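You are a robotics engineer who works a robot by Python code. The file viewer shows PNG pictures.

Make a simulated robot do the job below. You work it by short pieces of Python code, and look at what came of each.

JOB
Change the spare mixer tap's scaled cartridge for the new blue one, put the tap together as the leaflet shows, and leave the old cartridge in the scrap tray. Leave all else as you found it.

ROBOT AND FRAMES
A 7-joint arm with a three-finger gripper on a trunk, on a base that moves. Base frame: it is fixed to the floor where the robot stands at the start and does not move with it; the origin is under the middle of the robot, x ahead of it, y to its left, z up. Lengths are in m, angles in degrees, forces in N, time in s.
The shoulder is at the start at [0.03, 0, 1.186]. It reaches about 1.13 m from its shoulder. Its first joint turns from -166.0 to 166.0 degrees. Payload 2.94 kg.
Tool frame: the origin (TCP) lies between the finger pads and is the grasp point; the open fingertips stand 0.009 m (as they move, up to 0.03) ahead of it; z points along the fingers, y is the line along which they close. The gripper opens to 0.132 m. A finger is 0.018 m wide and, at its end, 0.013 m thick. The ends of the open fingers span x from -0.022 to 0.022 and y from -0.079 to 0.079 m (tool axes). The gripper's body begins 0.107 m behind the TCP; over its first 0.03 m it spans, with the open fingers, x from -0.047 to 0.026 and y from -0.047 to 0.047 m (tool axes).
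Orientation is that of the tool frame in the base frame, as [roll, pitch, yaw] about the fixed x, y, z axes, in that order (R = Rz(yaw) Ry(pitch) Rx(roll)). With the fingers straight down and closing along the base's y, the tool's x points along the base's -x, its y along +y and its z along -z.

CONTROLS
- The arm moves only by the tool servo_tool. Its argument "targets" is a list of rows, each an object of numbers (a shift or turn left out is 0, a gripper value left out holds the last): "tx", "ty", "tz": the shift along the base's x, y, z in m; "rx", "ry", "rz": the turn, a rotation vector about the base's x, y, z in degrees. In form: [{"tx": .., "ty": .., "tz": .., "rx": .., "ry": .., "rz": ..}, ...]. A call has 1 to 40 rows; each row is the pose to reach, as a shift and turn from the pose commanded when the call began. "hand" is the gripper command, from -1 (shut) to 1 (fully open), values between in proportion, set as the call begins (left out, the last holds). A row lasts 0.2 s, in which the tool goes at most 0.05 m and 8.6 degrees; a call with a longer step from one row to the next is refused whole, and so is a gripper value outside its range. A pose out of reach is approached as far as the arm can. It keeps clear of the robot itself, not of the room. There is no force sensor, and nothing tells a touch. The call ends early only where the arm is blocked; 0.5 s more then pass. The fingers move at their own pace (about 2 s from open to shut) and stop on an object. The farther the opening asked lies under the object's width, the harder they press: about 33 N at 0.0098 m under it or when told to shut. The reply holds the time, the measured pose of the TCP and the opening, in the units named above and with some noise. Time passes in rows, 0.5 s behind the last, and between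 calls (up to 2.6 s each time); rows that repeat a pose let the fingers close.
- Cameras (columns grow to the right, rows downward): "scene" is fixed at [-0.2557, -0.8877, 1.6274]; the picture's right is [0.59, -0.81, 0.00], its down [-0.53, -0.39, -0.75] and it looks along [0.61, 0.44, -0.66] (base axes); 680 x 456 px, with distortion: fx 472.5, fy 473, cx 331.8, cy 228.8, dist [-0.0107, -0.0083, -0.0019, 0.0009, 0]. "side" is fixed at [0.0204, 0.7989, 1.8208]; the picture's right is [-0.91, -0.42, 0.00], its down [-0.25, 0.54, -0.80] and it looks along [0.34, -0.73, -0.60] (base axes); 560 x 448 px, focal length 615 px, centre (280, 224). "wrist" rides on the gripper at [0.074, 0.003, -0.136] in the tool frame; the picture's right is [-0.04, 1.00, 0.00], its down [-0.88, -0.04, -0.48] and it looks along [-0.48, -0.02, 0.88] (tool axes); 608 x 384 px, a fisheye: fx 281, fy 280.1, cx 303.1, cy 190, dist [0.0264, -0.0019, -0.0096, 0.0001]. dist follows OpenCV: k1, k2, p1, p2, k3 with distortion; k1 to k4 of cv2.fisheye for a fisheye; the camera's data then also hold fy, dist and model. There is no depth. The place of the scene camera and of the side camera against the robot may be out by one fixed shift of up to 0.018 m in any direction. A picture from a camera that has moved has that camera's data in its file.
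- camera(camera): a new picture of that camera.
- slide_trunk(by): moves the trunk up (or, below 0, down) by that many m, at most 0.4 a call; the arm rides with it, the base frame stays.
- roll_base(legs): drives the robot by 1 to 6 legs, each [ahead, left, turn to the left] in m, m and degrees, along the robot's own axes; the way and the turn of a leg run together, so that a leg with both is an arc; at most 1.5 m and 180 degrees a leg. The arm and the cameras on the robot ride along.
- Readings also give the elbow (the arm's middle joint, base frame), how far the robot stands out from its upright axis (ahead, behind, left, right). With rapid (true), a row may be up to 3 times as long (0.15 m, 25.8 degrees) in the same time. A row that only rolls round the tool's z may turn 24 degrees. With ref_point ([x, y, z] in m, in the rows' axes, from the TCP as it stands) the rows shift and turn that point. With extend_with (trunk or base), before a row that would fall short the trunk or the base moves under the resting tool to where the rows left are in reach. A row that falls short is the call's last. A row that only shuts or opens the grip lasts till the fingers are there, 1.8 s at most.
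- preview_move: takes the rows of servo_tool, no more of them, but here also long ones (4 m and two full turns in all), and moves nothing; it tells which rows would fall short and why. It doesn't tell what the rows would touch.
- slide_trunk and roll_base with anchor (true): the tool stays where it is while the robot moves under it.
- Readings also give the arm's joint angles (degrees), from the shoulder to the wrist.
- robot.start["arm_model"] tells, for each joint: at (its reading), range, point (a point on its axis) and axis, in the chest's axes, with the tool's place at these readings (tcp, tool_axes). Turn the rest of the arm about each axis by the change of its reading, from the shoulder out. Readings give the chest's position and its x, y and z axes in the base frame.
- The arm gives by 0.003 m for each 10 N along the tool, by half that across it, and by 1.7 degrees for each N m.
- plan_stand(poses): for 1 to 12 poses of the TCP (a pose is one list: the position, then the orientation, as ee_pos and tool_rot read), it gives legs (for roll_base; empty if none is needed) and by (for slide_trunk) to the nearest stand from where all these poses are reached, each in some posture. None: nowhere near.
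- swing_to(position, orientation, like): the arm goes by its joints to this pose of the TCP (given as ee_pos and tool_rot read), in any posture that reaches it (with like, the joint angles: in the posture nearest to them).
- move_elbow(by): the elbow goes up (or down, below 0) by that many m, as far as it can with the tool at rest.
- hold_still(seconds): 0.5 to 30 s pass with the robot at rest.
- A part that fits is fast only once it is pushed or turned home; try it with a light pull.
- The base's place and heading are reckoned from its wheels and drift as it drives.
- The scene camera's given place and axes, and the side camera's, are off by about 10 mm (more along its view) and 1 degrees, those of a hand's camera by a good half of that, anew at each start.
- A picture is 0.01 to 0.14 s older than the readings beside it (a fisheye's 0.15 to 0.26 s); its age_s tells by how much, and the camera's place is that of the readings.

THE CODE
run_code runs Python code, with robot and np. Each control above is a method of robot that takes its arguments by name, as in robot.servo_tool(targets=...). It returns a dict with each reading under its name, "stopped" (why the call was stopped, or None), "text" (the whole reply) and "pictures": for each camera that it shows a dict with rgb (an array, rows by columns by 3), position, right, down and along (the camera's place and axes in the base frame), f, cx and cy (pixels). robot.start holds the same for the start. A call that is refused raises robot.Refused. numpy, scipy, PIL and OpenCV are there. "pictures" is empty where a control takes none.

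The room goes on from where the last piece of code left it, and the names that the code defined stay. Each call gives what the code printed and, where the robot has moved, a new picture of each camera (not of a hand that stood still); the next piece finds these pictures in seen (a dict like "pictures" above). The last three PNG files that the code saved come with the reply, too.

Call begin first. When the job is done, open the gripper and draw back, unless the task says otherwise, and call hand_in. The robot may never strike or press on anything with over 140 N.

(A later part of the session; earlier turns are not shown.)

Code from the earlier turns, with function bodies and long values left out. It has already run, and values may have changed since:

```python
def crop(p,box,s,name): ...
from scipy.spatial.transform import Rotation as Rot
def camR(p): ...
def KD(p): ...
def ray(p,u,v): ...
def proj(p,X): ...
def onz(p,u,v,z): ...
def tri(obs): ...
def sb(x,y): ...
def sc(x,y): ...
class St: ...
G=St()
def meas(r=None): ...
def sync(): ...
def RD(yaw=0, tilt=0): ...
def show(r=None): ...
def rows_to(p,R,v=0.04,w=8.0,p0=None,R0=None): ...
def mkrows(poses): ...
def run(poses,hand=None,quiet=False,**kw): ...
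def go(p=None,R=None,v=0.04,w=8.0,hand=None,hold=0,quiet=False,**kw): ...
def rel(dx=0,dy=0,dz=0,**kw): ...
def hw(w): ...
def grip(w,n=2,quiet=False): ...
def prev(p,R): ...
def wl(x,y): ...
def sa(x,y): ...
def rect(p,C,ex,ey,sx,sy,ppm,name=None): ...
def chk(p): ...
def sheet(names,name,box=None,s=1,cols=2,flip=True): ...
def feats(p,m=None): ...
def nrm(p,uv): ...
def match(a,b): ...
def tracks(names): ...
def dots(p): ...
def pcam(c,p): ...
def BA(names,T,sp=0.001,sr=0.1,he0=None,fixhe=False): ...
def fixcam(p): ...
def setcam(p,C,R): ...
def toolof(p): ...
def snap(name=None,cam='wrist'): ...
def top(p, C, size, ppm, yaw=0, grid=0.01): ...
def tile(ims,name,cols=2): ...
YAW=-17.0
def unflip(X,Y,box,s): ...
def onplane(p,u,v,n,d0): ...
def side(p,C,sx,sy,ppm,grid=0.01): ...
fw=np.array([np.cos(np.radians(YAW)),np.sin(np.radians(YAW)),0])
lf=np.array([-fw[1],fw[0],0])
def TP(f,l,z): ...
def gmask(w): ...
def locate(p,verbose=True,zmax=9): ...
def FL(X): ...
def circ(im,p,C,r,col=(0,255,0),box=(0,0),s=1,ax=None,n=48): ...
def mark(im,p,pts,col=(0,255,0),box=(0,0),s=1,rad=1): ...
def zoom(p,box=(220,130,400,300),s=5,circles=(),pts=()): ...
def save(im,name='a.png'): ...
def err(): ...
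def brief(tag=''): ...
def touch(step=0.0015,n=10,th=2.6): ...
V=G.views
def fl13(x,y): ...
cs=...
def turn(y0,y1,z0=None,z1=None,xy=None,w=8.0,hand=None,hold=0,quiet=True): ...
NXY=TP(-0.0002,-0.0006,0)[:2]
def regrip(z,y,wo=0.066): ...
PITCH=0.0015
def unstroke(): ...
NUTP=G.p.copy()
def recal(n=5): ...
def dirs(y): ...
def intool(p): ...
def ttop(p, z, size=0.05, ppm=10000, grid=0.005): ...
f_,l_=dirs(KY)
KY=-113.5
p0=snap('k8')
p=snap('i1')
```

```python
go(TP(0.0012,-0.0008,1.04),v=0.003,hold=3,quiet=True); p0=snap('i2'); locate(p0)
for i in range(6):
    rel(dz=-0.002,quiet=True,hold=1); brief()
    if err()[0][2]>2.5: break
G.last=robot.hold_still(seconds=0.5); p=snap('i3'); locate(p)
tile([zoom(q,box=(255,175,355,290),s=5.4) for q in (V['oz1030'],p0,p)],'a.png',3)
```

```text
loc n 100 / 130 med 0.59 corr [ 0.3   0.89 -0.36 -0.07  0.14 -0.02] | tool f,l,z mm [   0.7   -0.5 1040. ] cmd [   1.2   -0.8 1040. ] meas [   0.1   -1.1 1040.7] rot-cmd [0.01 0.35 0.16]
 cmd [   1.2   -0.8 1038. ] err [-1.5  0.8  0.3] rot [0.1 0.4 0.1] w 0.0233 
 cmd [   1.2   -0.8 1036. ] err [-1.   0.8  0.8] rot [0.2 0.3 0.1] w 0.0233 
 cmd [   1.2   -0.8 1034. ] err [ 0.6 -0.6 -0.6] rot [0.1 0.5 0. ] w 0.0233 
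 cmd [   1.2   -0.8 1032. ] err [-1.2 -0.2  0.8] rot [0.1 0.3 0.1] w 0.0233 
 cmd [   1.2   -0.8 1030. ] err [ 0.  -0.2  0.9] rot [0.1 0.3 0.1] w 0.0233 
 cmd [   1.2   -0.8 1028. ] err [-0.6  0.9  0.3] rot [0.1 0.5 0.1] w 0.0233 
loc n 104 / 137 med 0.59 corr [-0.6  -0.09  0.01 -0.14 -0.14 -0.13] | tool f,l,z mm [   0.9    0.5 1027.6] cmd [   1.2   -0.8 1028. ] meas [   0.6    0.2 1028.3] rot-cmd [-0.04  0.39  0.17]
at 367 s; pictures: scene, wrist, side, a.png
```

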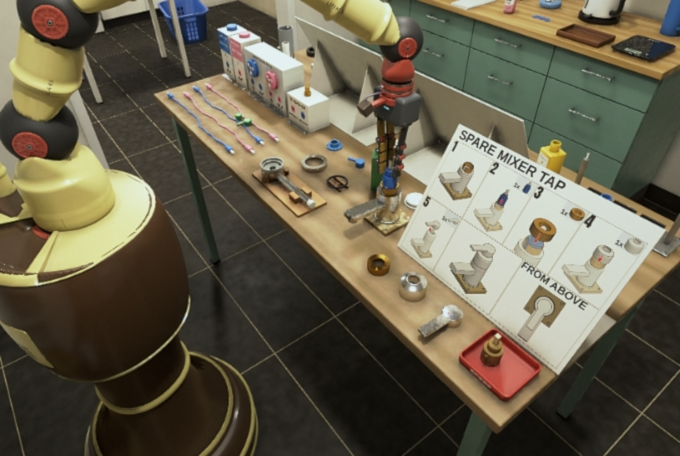

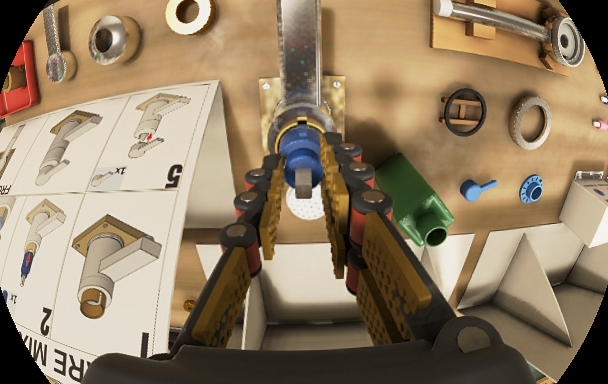

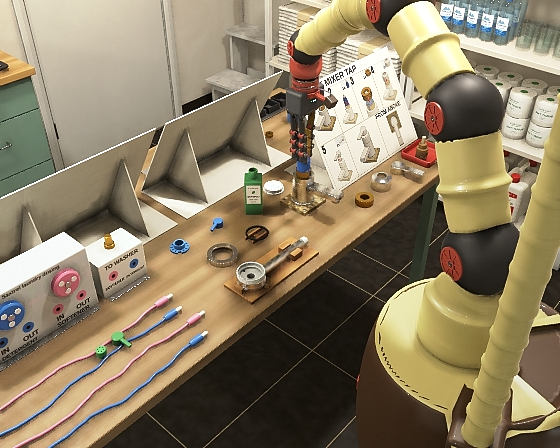

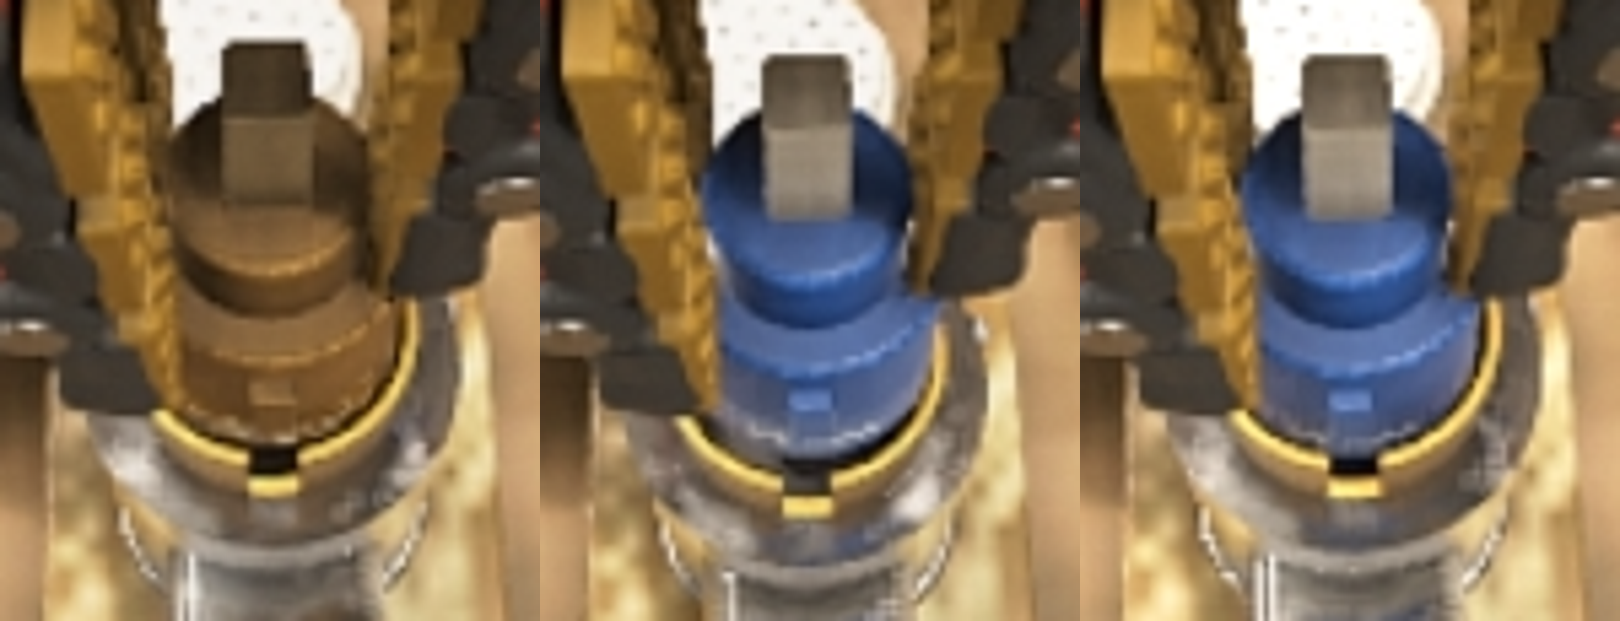

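```python
for i in range(16):
    rel(dz=-0.002,quiet=True,hold=1); brief()
    if err()[0][2]>3.0: break
G.last=robot.hold_still(seconds=0.5); p=snap('i4'); locate(p)
tile([zoom(q,box=(255,175,355,290),s=7) for q in (V['o4'],p)],'a.png')
```

```text
cmd [   1.2   -0.8 1026. ] err [ 0.1  1.  -0.2] rot [-0.1  0.4  0.1] w 0.0233 
 cmd [   1.2   -0.8 1024. ] err [-0.1  1.4  0.4] rot [-0.1  0.4  0.1] w 0.0233 
 cmd [   1.2   -0.8 1022. ] err [-0.6  0.7  0.6] rot [0.1 0.3 0.1] w 0.0233 
 cmd [   1.2   -0.8 1020. ] err [-0.   1.1  0. ] rot [0.1 0.3 0.1] w 0.0233 
 cmd [   1.2   -0.8 1018. ] err [-0.9  0.7  0.4] rot [0.1 0.5 0.2] w 0.0233 
 cmd [   1.2   -0.8 1016. ] err [-0.3  1.1 -0.9] rot [0.1 0.5 0.1] w 0.0233 
 cmd [   1.2   -0.8 1014. ] err [ 0.2 -0.6  0.1] rot [ 0.2  0.1 -0. ] w 0.0233 
 cmd [   1.2   -0.8 1012. ] err [-1.1  0.9  1.2] rot [ 0.2  0.1 -0. ] w 0.0233 
 cmd [   1.2   -0.8 1010. ] err [-1.  -0.4 -0.2] rot [ 0.2  0.1 -0. ] w 0.0233 
 cmd [   1.2   -0.8 1008. ] err [-0.5 -0.2 -0.1] rot [ 0.2  0.1 -0. ] w 0.0233 
 cmd [   1.2   -0.8 1006. ] err [-1.3  1.2  0.5] rot [ 0.2  0.1 -0. ] w 0.0233 
 cmd [   1.2   -0.8 1004. ] err [ 0.  -0.1  0.6] rot [ 0.2  0.1 -0. ] w 0.0233 
 cmd [   1.2   -0.8 1002. ] err [0.  0.1 2.6] rot [ 0.1  0.1 -0. ] w 0.0233 
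 cmd [   1.2   -0.8 1000. ] err [0.  0.1 4.5] rot [-0.   0.   0.1] w 0.0233 
loc n 55 / 87 med 0.66 corr [-1.22 -0.26 -0.4  -0.22 -0.04 -0.07] | tool f,l,z mm [   0.2    0.3 1004.7] cmd [   1.2   -0.8 1000. ] meas [   1.2   -0.7 1004.5] rot-cmd [-0.17 -0.08  0.13]
at 376 s; pictures: scene, wrist, side, a.png
```

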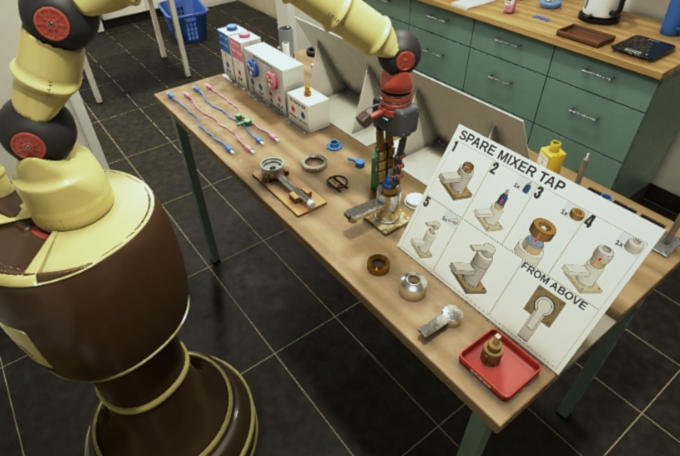

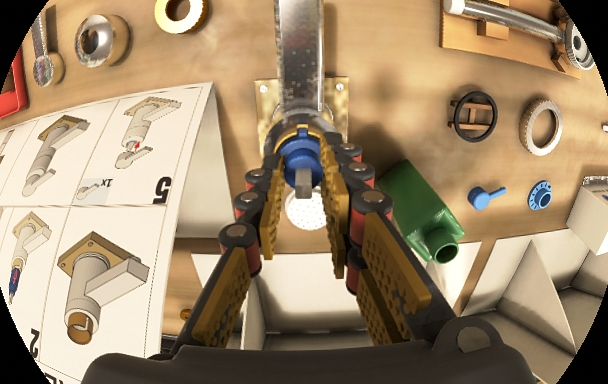

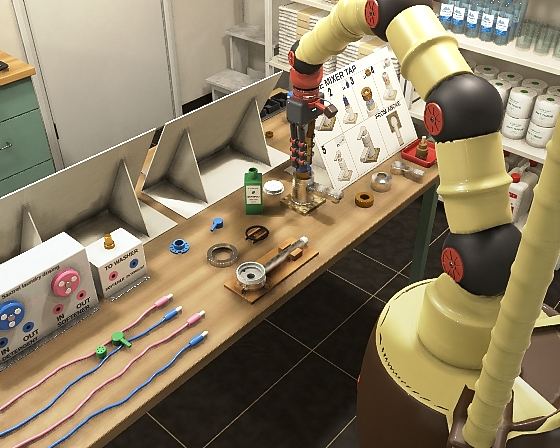

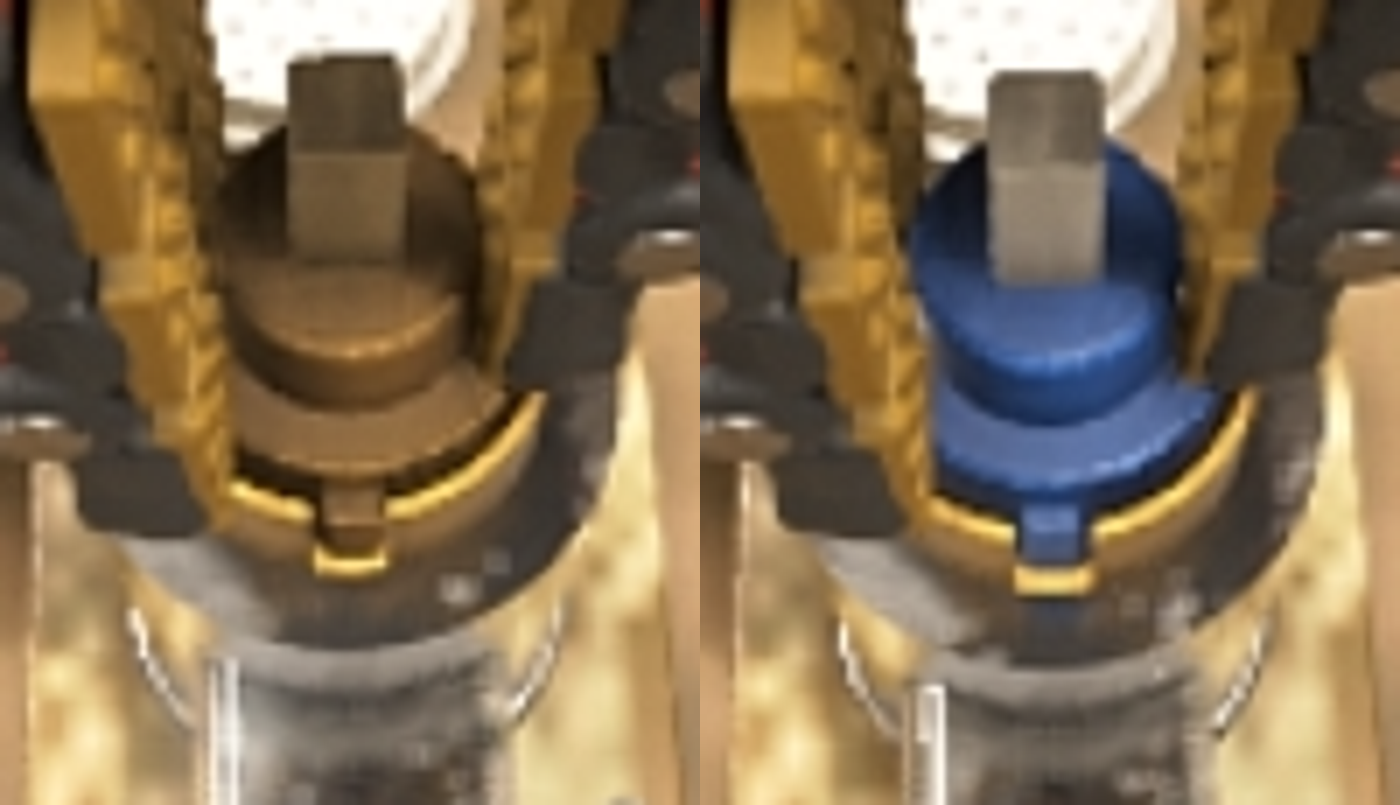

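```python
rel(dz=-0.002,quiet=True,hold=1); brief()
rel(dz=-0.0015,quiet=True,hold=1); brief()
go([*G.p[:2],1.005],v=0.003,hold=1,quiet=True); brief()
grip(0.045,4,quiet=True)
go([*G.p[:2],1.05],v=0.012,quiet=True)
go(TP(0,0,1.05),hold=4,hand=hw(0.06)); p=snap('i5'); locate(p)
go(TP(-0.05,0.0,1.03),RD(YAW-5,28),hold=4); p2=snap('i6'); locate(p2)
tile([side(q,TP(0,0,0.97),0.07,0.1,9000) for q in (V['o2'],p2)],'a.png')
tile([top(q,TP(0,0,1.006),0.05,12000,YAW,0.005) for q in (V['o0'],p)],'b.png')
```

```text
cmd [  1.2  -0.8 998. ] err [0.  0.1 6.4] rot [ 0.1 -0.   0.1] w 0.0233 
 cmd [  1.2  -0.8 996.5] err [0.1 0.  7.9] rot [ 0.1 -0.   0.1] w 0.0233 
 cmd [   1.2   -0.8 1005. ] err [ 0.2 -0.  -0.3] rot [0.2 0.1 0.1] w 0.0233 
t 381.8 pos [ 0.5273 -0.4617  1.0494] err mm [ 0.3  1.  -0.6] rot err [0.  0.1 0.3] w 0.0598 J [43.0, 27.4, 23.2, 72.1, 0.1, 57.1, -26.2] stop None
loc n 116 / 146 med 0.49 corr [ 0.02  0.77  0.48 -0.04 -0.   -0.06] | tool f,l,z mm [   0.2    1.4 1048.8] cmd [   0.    0. 1050.] meas [  -0.     1.  1049.4] rot-cmd [-0.09 -0.02  0.14]
t 383.8 pos [ 0.481  -0.4485  1.0298] err mm [ 1.8 -0.4 -0.2] rot err [-0.   0.   0.3] w 0.0598 J [50.4, 4.7, 41.6, 91.4, 38.2, 21.3, -61.9] stop None
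loc n 72 / 94 med 0.5 corr [-2.33  1.55  0.43 -0.07  0.11 -0.02] | tool f,l,z mm [ -50.9    1.  1030.7] cmd [ -50.    0. 1030.] meas [ -48.1    0.1 1029.8] rot-cmd [-0.16  0.09  0.23]
at 384 s; pictures: scene, wrist, side, a.png, b.png
```

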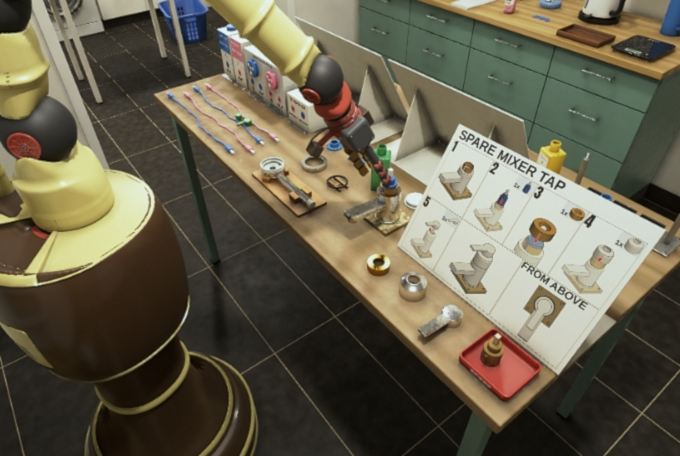

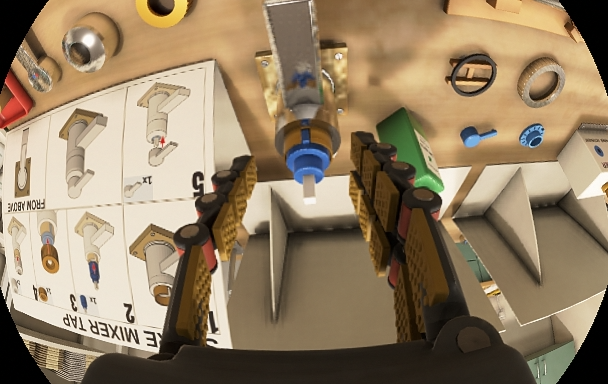

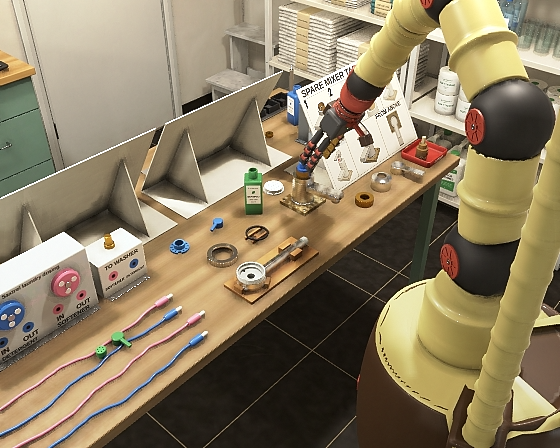

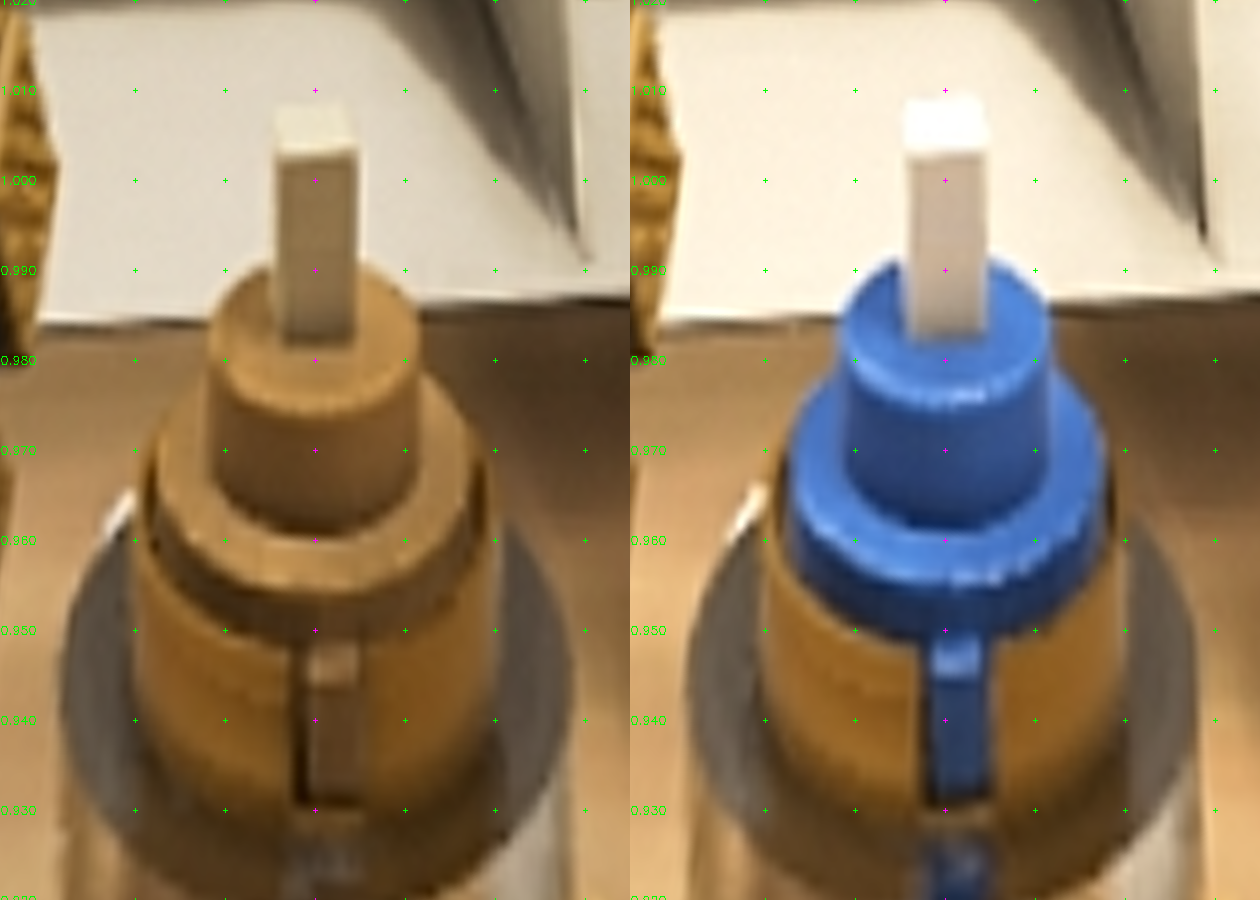

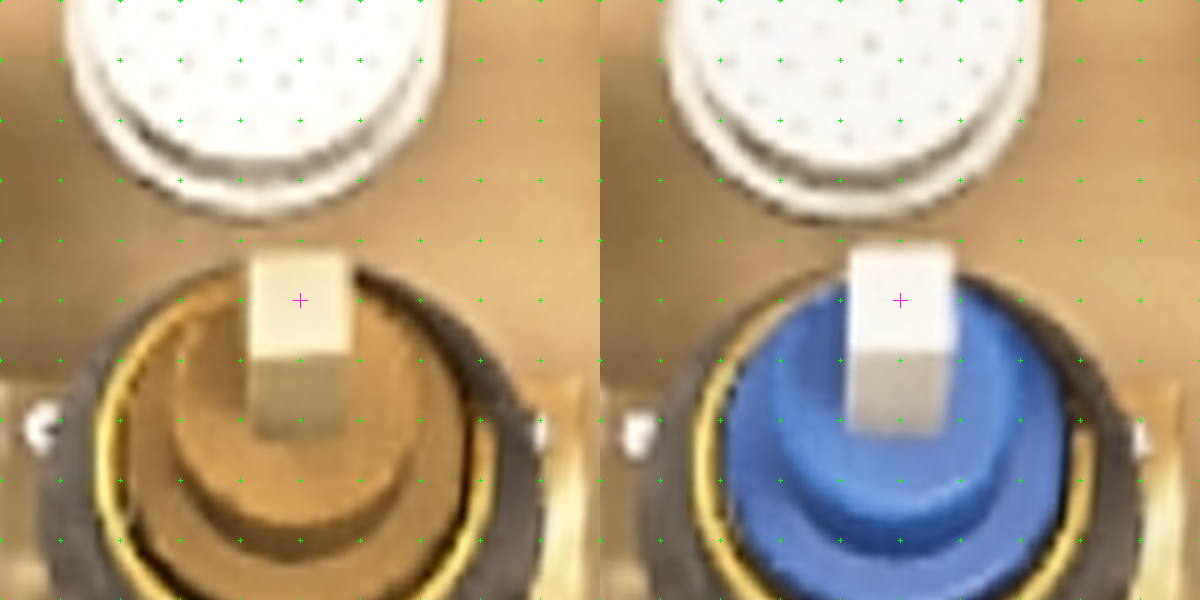

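```python
go(TP(-0.06,-0.03,1.07),RD(YAW),quiet=True,hand=hw(0.066))
go([*NUTP[:2],1.02],quiet=True)
go(NUTP+[0,0,0.06],v=0.025,hold=3,quiet=True); p0=snap('m0')
go(NUTP+[0,0,0.001],v=0.012,hold=4); p=snap('m1')
tile([ttop(q,z,0.08,7000) for q,z in ((V['n14'],0.0735),(p0,0.0735),(V['n13'],0.0135),(p,0.0145))],'a.png')
```

```text
t 389.2 pos [ 0.3761 -0.5297  0.8899] err mm [0.8 1.6 0.1] rot err [ 0.2  0.3 -0.1] w 0.0658 J [57.0, 32.1, 30.2, 78.6, -0.1, 39.1, -39.7] stop None
at 389 s; pictures: scene, wrist, side, a.png
```

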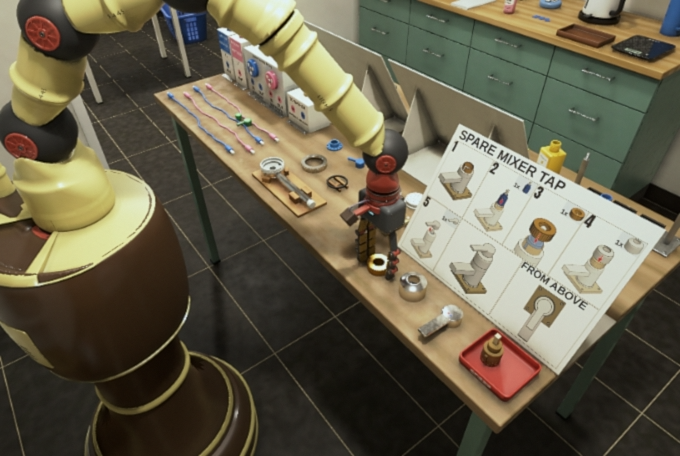

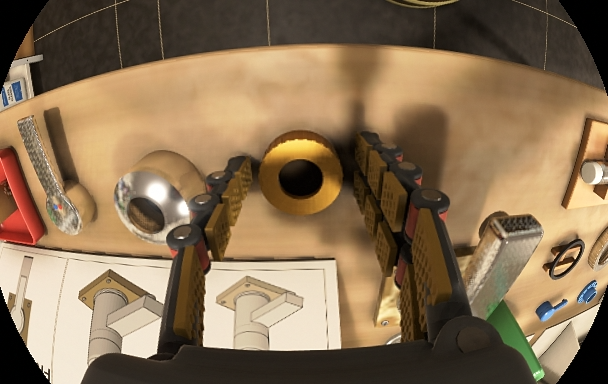

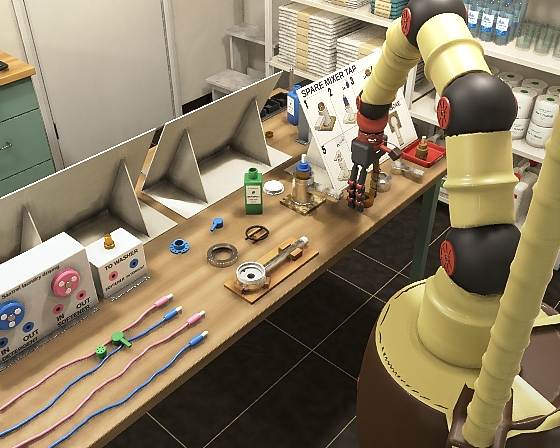

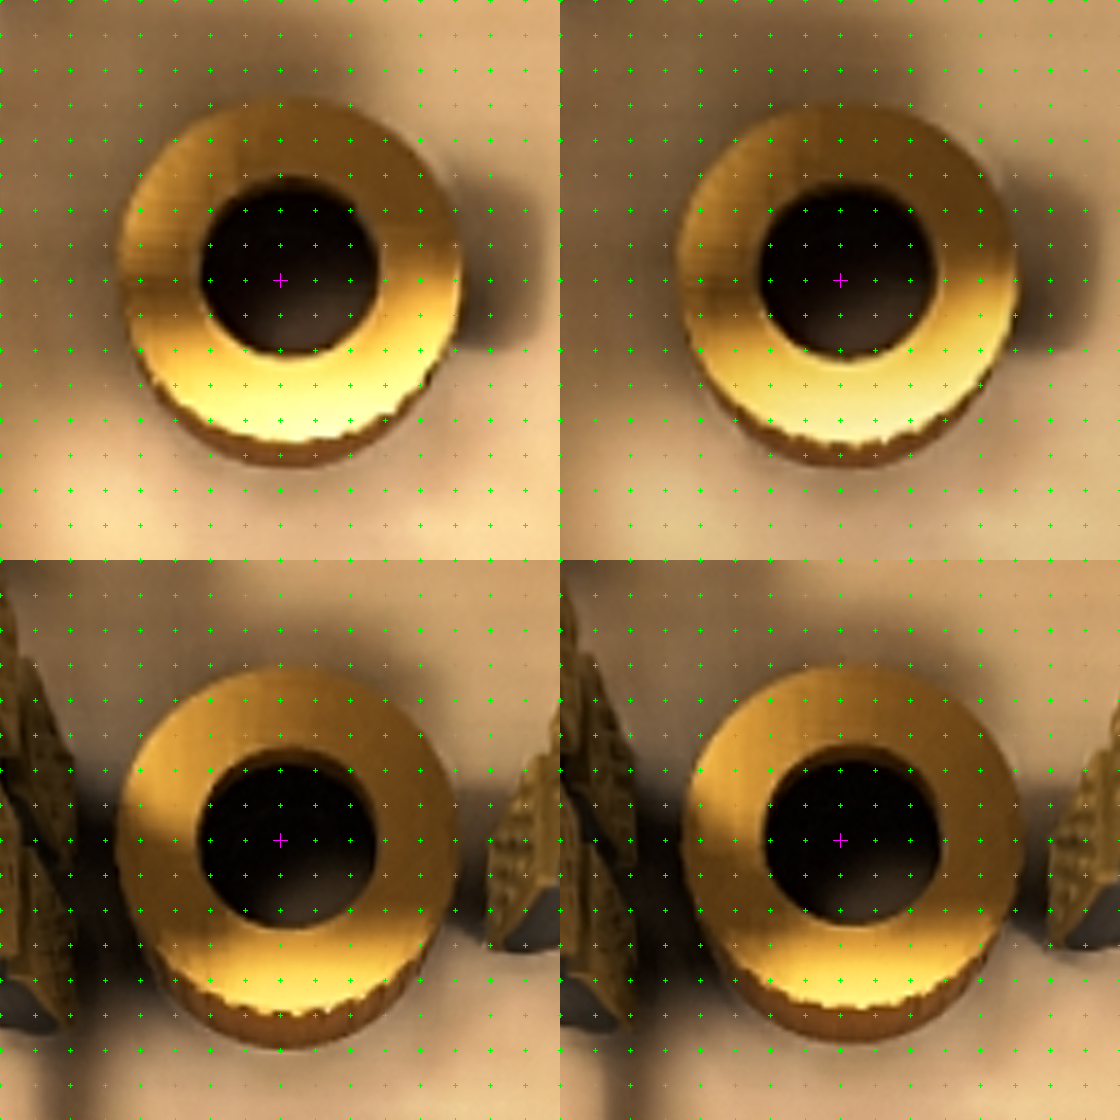

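```python
go(G.p-0.0008*lf+0.0003*fw,hold=1,quiet=True)
grip(0.054,1,quiet=True); grip(0.03,4,quiet=True); brief(); 
go(G.p+[0,0,0.02],v=0.005,quiet=True); go([*G.p[:2],1.0],quiet=True); go(TP(-0.115,-0.06,1.07),quiet=True)
go([*NXY,1.07],hold=4); p=snap('m2'); locate(p)
go([*NXY,1.045],v=0.008,hold=4); p1=snap('m3'); locate(p1)
go([*NXY,1.025],v=0.005,hold=4); p2=snap('m4'); locate(p2)
tile([ttop(q,0.0135,0.08,7000) for q in (V['n10'],p,p1,p2)],'a.png')
```

```text
cmd [-124.7 -110.8  889.8] err [-1.   1.   0.8] rot [-0.2  0.1 -0.1] w 0.0484 
t 397.8 pos [ 0.5246 -0.4624  1.0692] err mm [-2.   0.8 -0.8] rot err [ 0.2  0.  -0.2] w 0.0484 J [43.3, 27.0, 20.9, 72.9, 0.3, 59.0, -26.3] stop None
loc n 137 / 157 med 0.41 corr [-1.28 -0.03  0.9   0.06 -0.1  -0.13] | tool f,l,z mm [  -3.    -0.6 1070.2] cmd [  -0.2   -0.6 1070. ] meas [  -2.4   -0.4 1069.2] rot-cmd [ 0.29 -0.05 -0.17]
t 399.4 pos [ 0.5265 -0.4632  1.0456] err mm [-0.1  0.   0.6] rot err [ 0.2  0.  -0.2] w 0.0484 J [43.2, 28.4, 21.8, 72.9, 0.3, 56.8, -26.2] stop None
loc n 100 / 134 med 0.55 corr [-0.77  0.72  1.22 -0.08  0.   -0.16] | tool f,l,z mm [  -0.4    0.3 1045.3] cmd [  -0.2   -0.6 1045. ] meas [  -0.3   -0.6 1045.6] rot-cmd [ 0.2  -0.04 -0.12]
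t 401.3 pos [ 0.5255 -0.464   1.0252] err mm [-1.1 -0.8  0.2] rot err [ 0.2  0.  -0.2] w 0.0484 J [43.2, 29.2, 22.7, 73.1, 0.3, 54.8, -26.3] stop None
loc n 90 / 126 med 0.65 corr [-0.12 -0.24 -0.2  -0.18  0.   -0.02] | tool f,l,z mm [  -1.     0.1 1024.7] cmd [  -0.2   -0.6 1025. ] meas [  -1.1   -1.7 1025.2] rot-cmd [ 0.14 -0.03 -0.13]
at 401 s; pictures: scene, wrist, side, a.png
```

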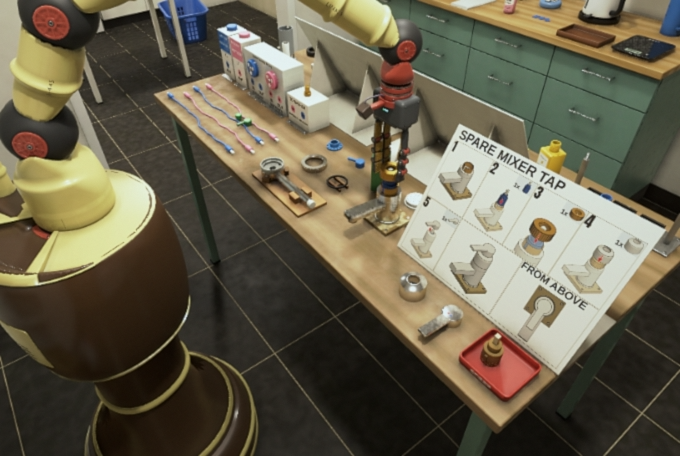

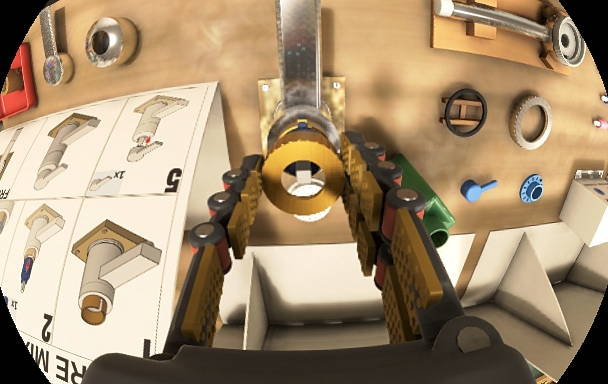

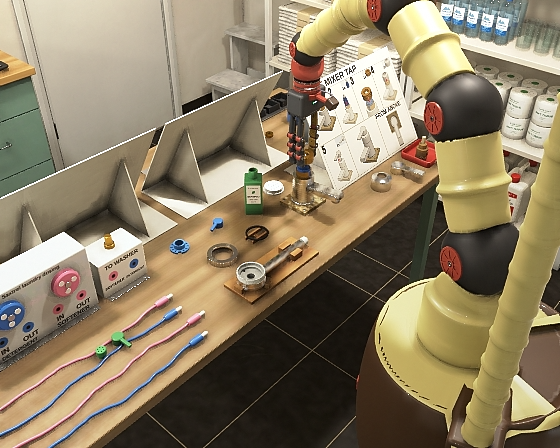

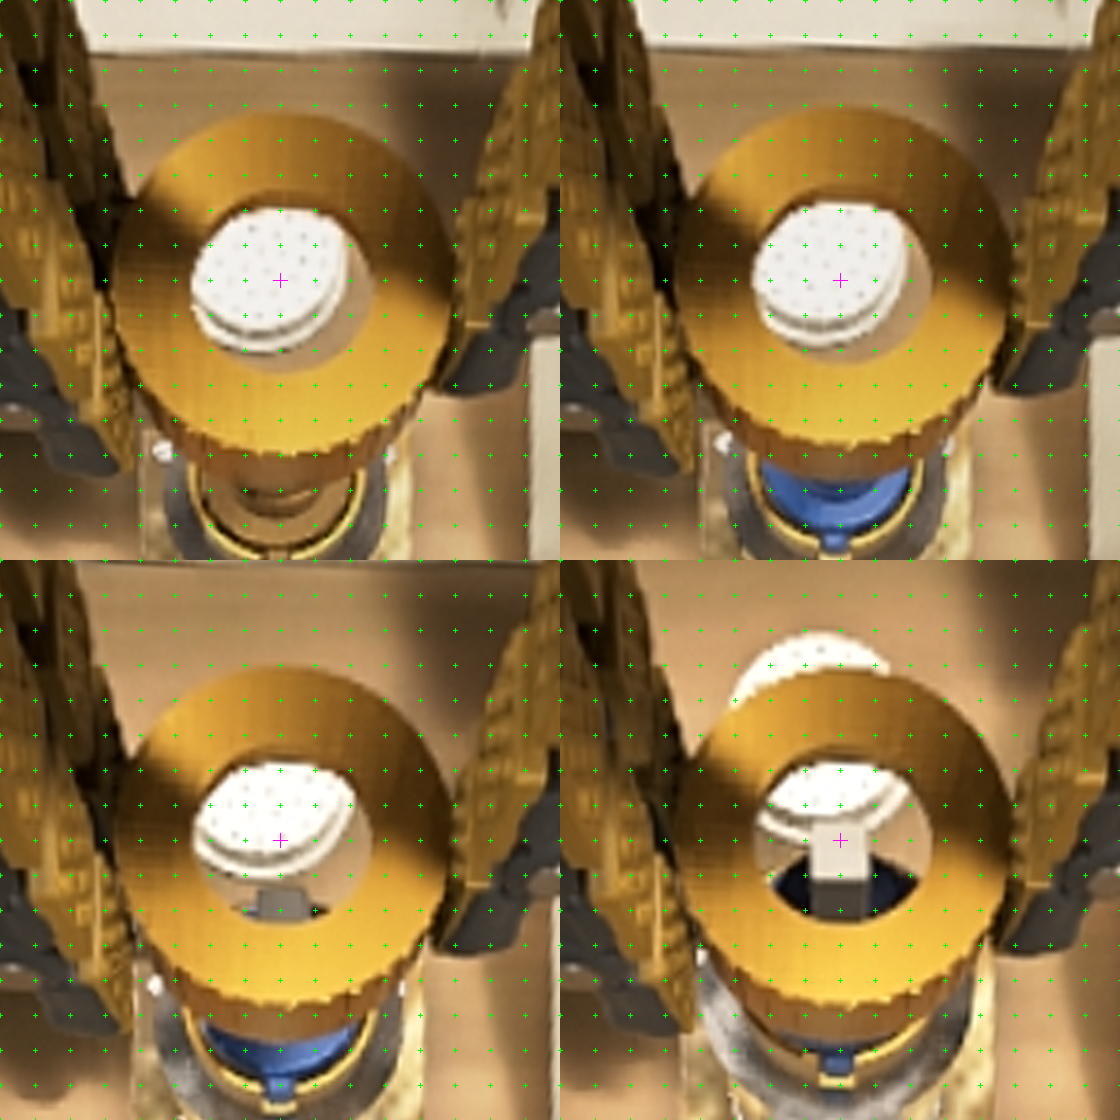

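```python
go(TP(-0.0007,-0.0002,1.018),v=0.004,hold=1,quiet=True); brief()
zc=touch(0.002,16,th=2.6); print(zc)
G.last=robot.hold_still(seconds=0.5); p=snap('m5'); locate(p)
tile([zoom(q,box=(230,120,380,270),s=5,circles=cs[:1]) for q in (V['n8'],p)],'a.png')
```

```text
cmd [  -0.7   -0.2 1018. ] err [-0.1 -0.2 -1.6] rot [ 0.2  0.  -0.2] w 0.0484 
 cmd [  -0.7   -0.2 1016. ] err [-1.1 -0.3  0.6] rot [ 0.2  0.  -0.2] w 0.0484 
 cmd [  -0.7   -0.2 1014. ] err [-0.5  0.  -1.7] rot [ 0.2  0.  -0.2] w 0.0484 
 cmd [  -0.7   -0.2 1012. ] err [-1.5  0.4 -1.1] rot [ 0.2  0.  -0.2] w 0.0484 
 cmd [  -0.7   -0.2 1010. ] err [-0.7 -0.7 -0.4] rot [ 0.2  0.  -0.2] w 0.0484 
 cmd [  -0.7   -0.2 1008. ] err [-0.3  1.7  1.1] rot [ 0.2  0.  -0.2] w 0.0484 
 cmd [  -0.7   -0.2 1006. ] err [ 0.8 -0.3 -1.4] rot [ 0.2  0.  -0.2] w 0.0484 
 cmd [  -0.7   -0.2 1004. ] err [-0.3  0.5 -0.7] rot [ 0.2  0.  -0.2] w 0.0484 
 cmd [  -0.7   -0.2 1002. ] err [ 1.2  0.2 -1.8] rot [ 0.2  0.  -0.2] w 0.0484 
 cmd [  -0.7   -0.2 1000. ] err [-0.5 -0.8 -0.1] rot [ 0.2 -0.1 -0.2] w 0.0484 
 cmd [ -0.7  -0.2 998. ] err [-0.8 -0.7 -1.2] rot [ 0.1  0.1 -0.2] w 0.0484 
 cmd [ -0.7  -0.2 996. ] err [-1.  -1.6 -1.7] rot [ 0.2  0.  -0.2] w 0.0484 
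 cmd [ -0.7  -0.2 994. ] err [ 0.5 -0.1  1. ] rot [ 0.2  0.1 -0.2] w 0.0484 
 cmd [ -0.7  -0.2 992. ] err [0.7 0.1 0.8] rot [ 0.2  0.2 -0.2] w 0.0484 
 cmd [ -0.7  -0.2 990. ] err [0.7 0.1 2.8] rot [ 0.2  0.2 -0.2] w 0.0484 
0.9928
loc n 65 / 105 med 0.74 corr [ 0.17  0.02 -1.08 -0.23  0.03 -0.02] | tool f,l,z mm [ -1.5   0.3 992.9] cmd [ -0.7  -0.2 990. ] meas [  0.   -0.1 992.8] rot-cmd [ 0.12  0.04 -0.09]
at 411 s; pictures: scene, wrist, side, a.png
```

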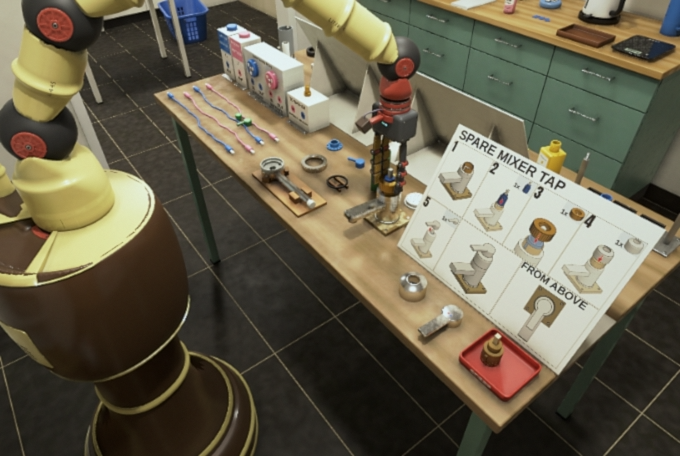

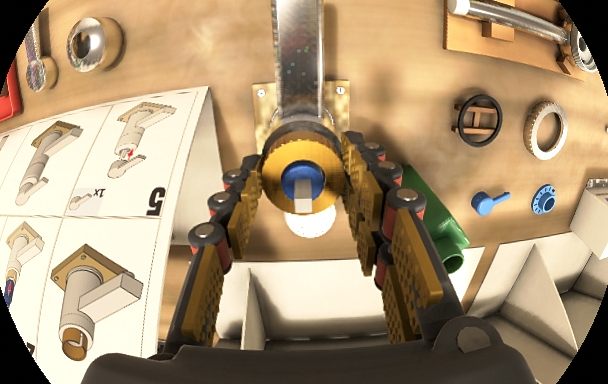

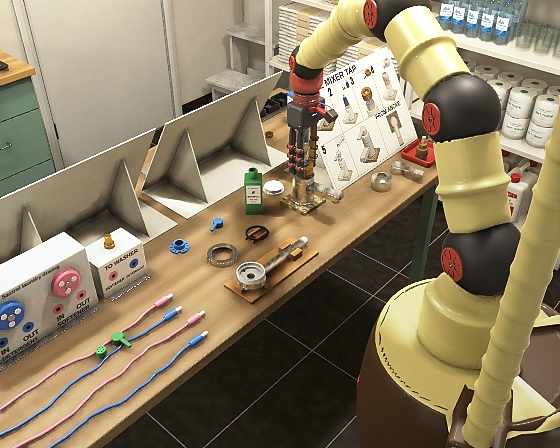

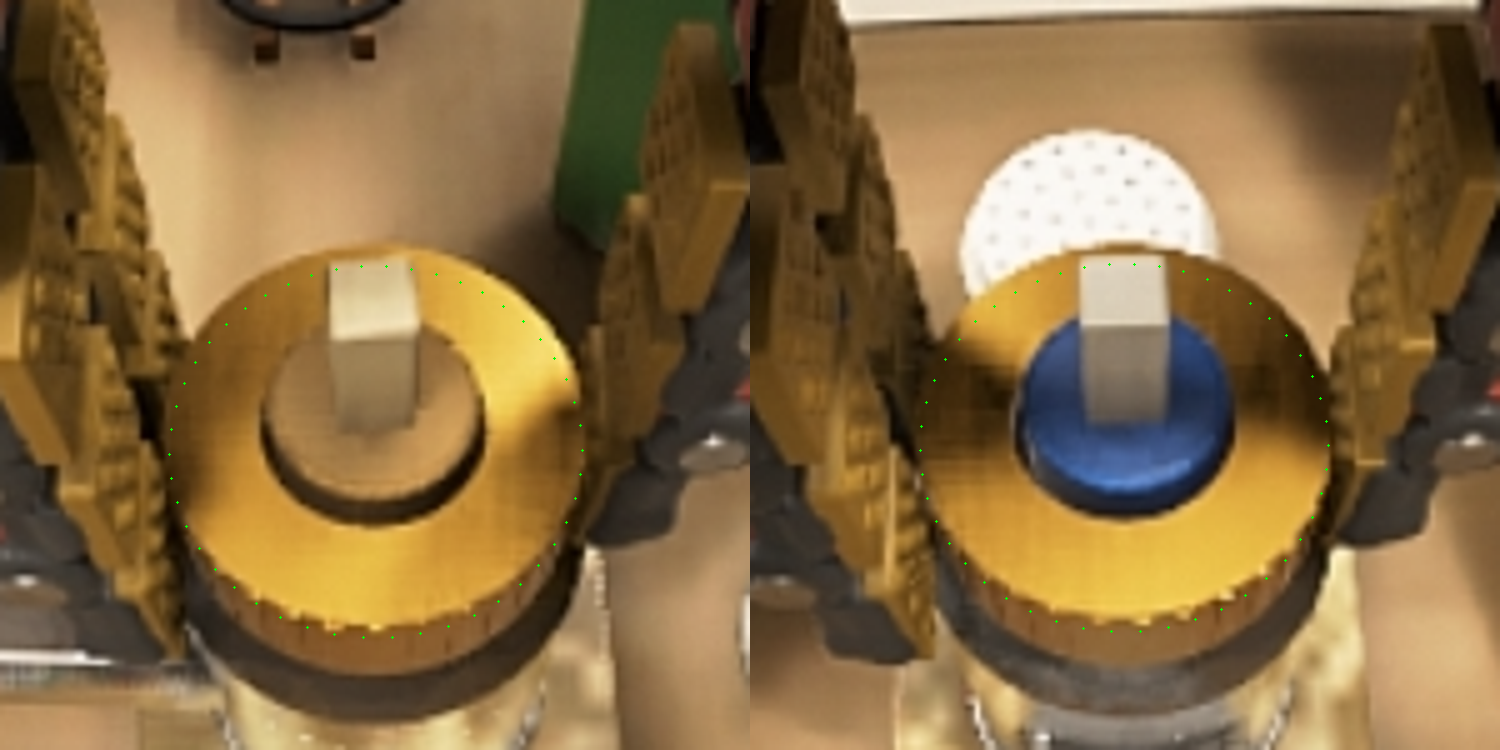

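```python
G.yaw=YAW; G.tot=0
cen=G.p[:2]+0.0008*fw[:2]
for y in range(-47,-168,-30):
    xy=cen-0.0008*dirs(y)[0][:2]
    turn(G.yaw,y,z1=G.p[2]-PITCH/12,xy=xy,w=5,hold=1); G.tot+=30; brief(G.tot)
    if abs(err()[1][2])>1.0: break
z0=G.p[2]
go([*G.p[:2],z0+0.0055],v=0.003,hold=2,quiet=True); brief('pull')
go([*G.p[:2],z0+0.002],v=0.003,hold=2,quiet=True); brief('back')
```

```text
30 cmd [ -0.6   0.2 989.9] err [0.9 0.3 2.7] rot [0.4 0.1 0.2] w 0.0484 
60 cmd [ -0.3   0.5 989.7] err [-1.3 -0.   2.8] rot [ 0.3 -0.1  0.2] w 0.0484 
90 cmd [  0.1   0.6 989.6] err [-0.3  0.4  3.2] rot [ 0.4 -0.2  0.1] w 0.0484 
120 cmd [  0.5   0.5 989.5] err [-0.5  1.5  0.9] rot [ 0.1 -0.1  0.2] w 0.0484 
150 cmd [  0.8   0.2 989.4] err [-0.3  1.4  0.9] rot [ 0.1 -0.2  0.1] w 0.0484 
pull cmd [  0.8   0.2 994.9] err [-0.3  1.4 -4.6] rot [ 0.  -0.2 -0. ] w 0.0484 
back cmd [  0.8   0.2 991.4] err [-0.3  1.4 -1.1] rot [ 0.  -0.2 -0. ] w 0.0484
at 421 s; pictures: scene, wrist, side
```

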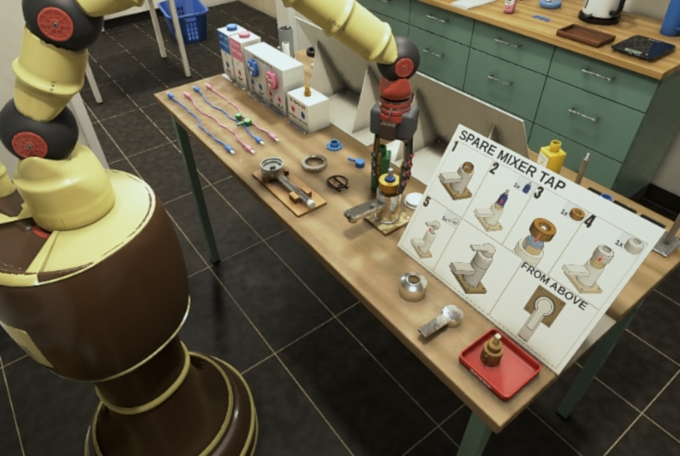

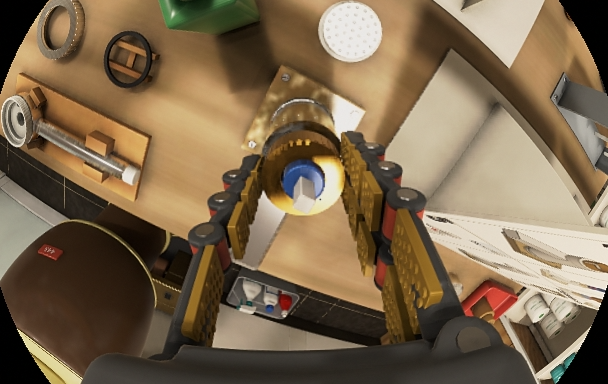

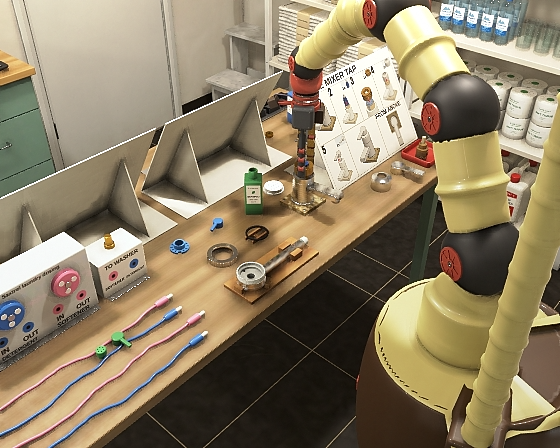

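```python
def zn(): return 0.9917-PITCH*G.tot/360
def instroke(ys,lim=0.9):
    for y in ys:
        d=G.yaw-y
        turn(G.yaw,y,z1=G.p[2]-PITCH*d/360,w=6,hold=1); G.tot+=d; brief(G.tot)
        if abs(err()[1][2])>lim or G.last['stopped']: return True
    return False
for k in range(3):
    regrip(zn(),73); rel(dz=-0.001,quiet=True)
    if instroke(range(33,-168,-40)): break
G.last=robot.hold_still(seconds=0.5); p=snap('m6'); print(G.tot)
```

```text
regrip cmd [ -0.2  -0.6 991.1] err [-1.2  1.  -0.5] rot [-0.   0.3  0.2] w 0.048 
190 cmd [ -0.2  -0.6 989.9] err [-1.1  0.8  0.5] rot [ 0.2  0.2 -0. ] w 0.048 
230 cmd [ -0.2  -0.6 989.7] err [-1.3  0.8  0.5] rot [0.3 0.1 0.2] w 0.048 
270 cmd [ -0.2  -0.6 989.6] err [-1.4  0.7  0.5] rot [ 0.1 -0.   0.1] w 0.048 
310 cmd [ -0.2  -0.6 989.4] err [-0.3 -0.2  0.3] rot [ 0.2 -0.2  0.2] w 0.048 
350 cmd [ -0.2  -0.6 989.2] err [-0.3 -0.1  0.3] rot [ 0.  -0.3  0.2] w 0.048 
390 cmd [ -0.2  -0.6 989.1] err [-0.4  0.   0.3] rot [-0.  -0.4  0.2] w 0.048 
regrip cmd [ -0.2  -0.6 990.1] err [0.4 0.2 0.6] rot [-0.1  0.2 -0.1] w 0.0483 
430 cmd [ -0.2  -0.6 988.9] err [0.  0.1 1.6] rot [0.1 0.3 0.2] w 0.0483 
470 cmd [ -0.2  -0.6 988.7] err [0.  1.2 2.4] rot [0.3 0.2 0.2] w 0.0483 
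510 cmd [ -0.2  -0.6 988.6] err [0.  1.6 2.3] rot [ 0.3 -0.2  0.1] w 0.0483 
550 cmd [ -0.2  -0.6 988.4] err [0.3 1.8 2.3] rot [ 0.3 -0.3 -0. ] w 0.0483 
590 cmd [ -0.2  -0.6 988.2] err [0.2 0.6 3. ] rot [ 0.1 -0.3  0.1] w 0.0483 
630 cmd [ -0.2  -0.6 988.1] err [0.4 0.5 3. ] rot [-0.1 -0.3 -0. ] w 0.0483 
regrip cmd [ -0.2  -0.6 989.1] err [ 0.3  0.1 -0.1] rot [-0.4  0.2 -0. ] w 0.0482 
670 cmd [ -0.2  -0.6 987.9] err [-0.3  0.2  0.9] rot [-0.1  0.2  0.1] w 0.0482 
710 cmd [ -0.2  -0.6 987.7] err [-0.8  0.6  1. ] rot [0.  0.2 0.2] w 0.0482 
750 cmd [ -0.2  -0.6 987.6] err [-0.9  1.9  0.1] rot [0.1 0.1 0. ] w 0.0482 
790 cmd [ -0.2  -0.6 987.4] err [-0.3  0.5 -0.5] rot [ 0.3 -0.2 -0. ] w 0.0482 
830 cmd [ -0.2  -0.6 987.2] err [ 0.2  0.5 -0.5] rot [ 0.3 -0.5 -0.1] w 0.0482 
870 cmd [ -0.2  -0.6 987.1] err [1.3 1.9 1.4] rot [ 0.  -0.1  0.1] w 0.0482 
870
at 477 s; pictures: scene, wrist, side
```

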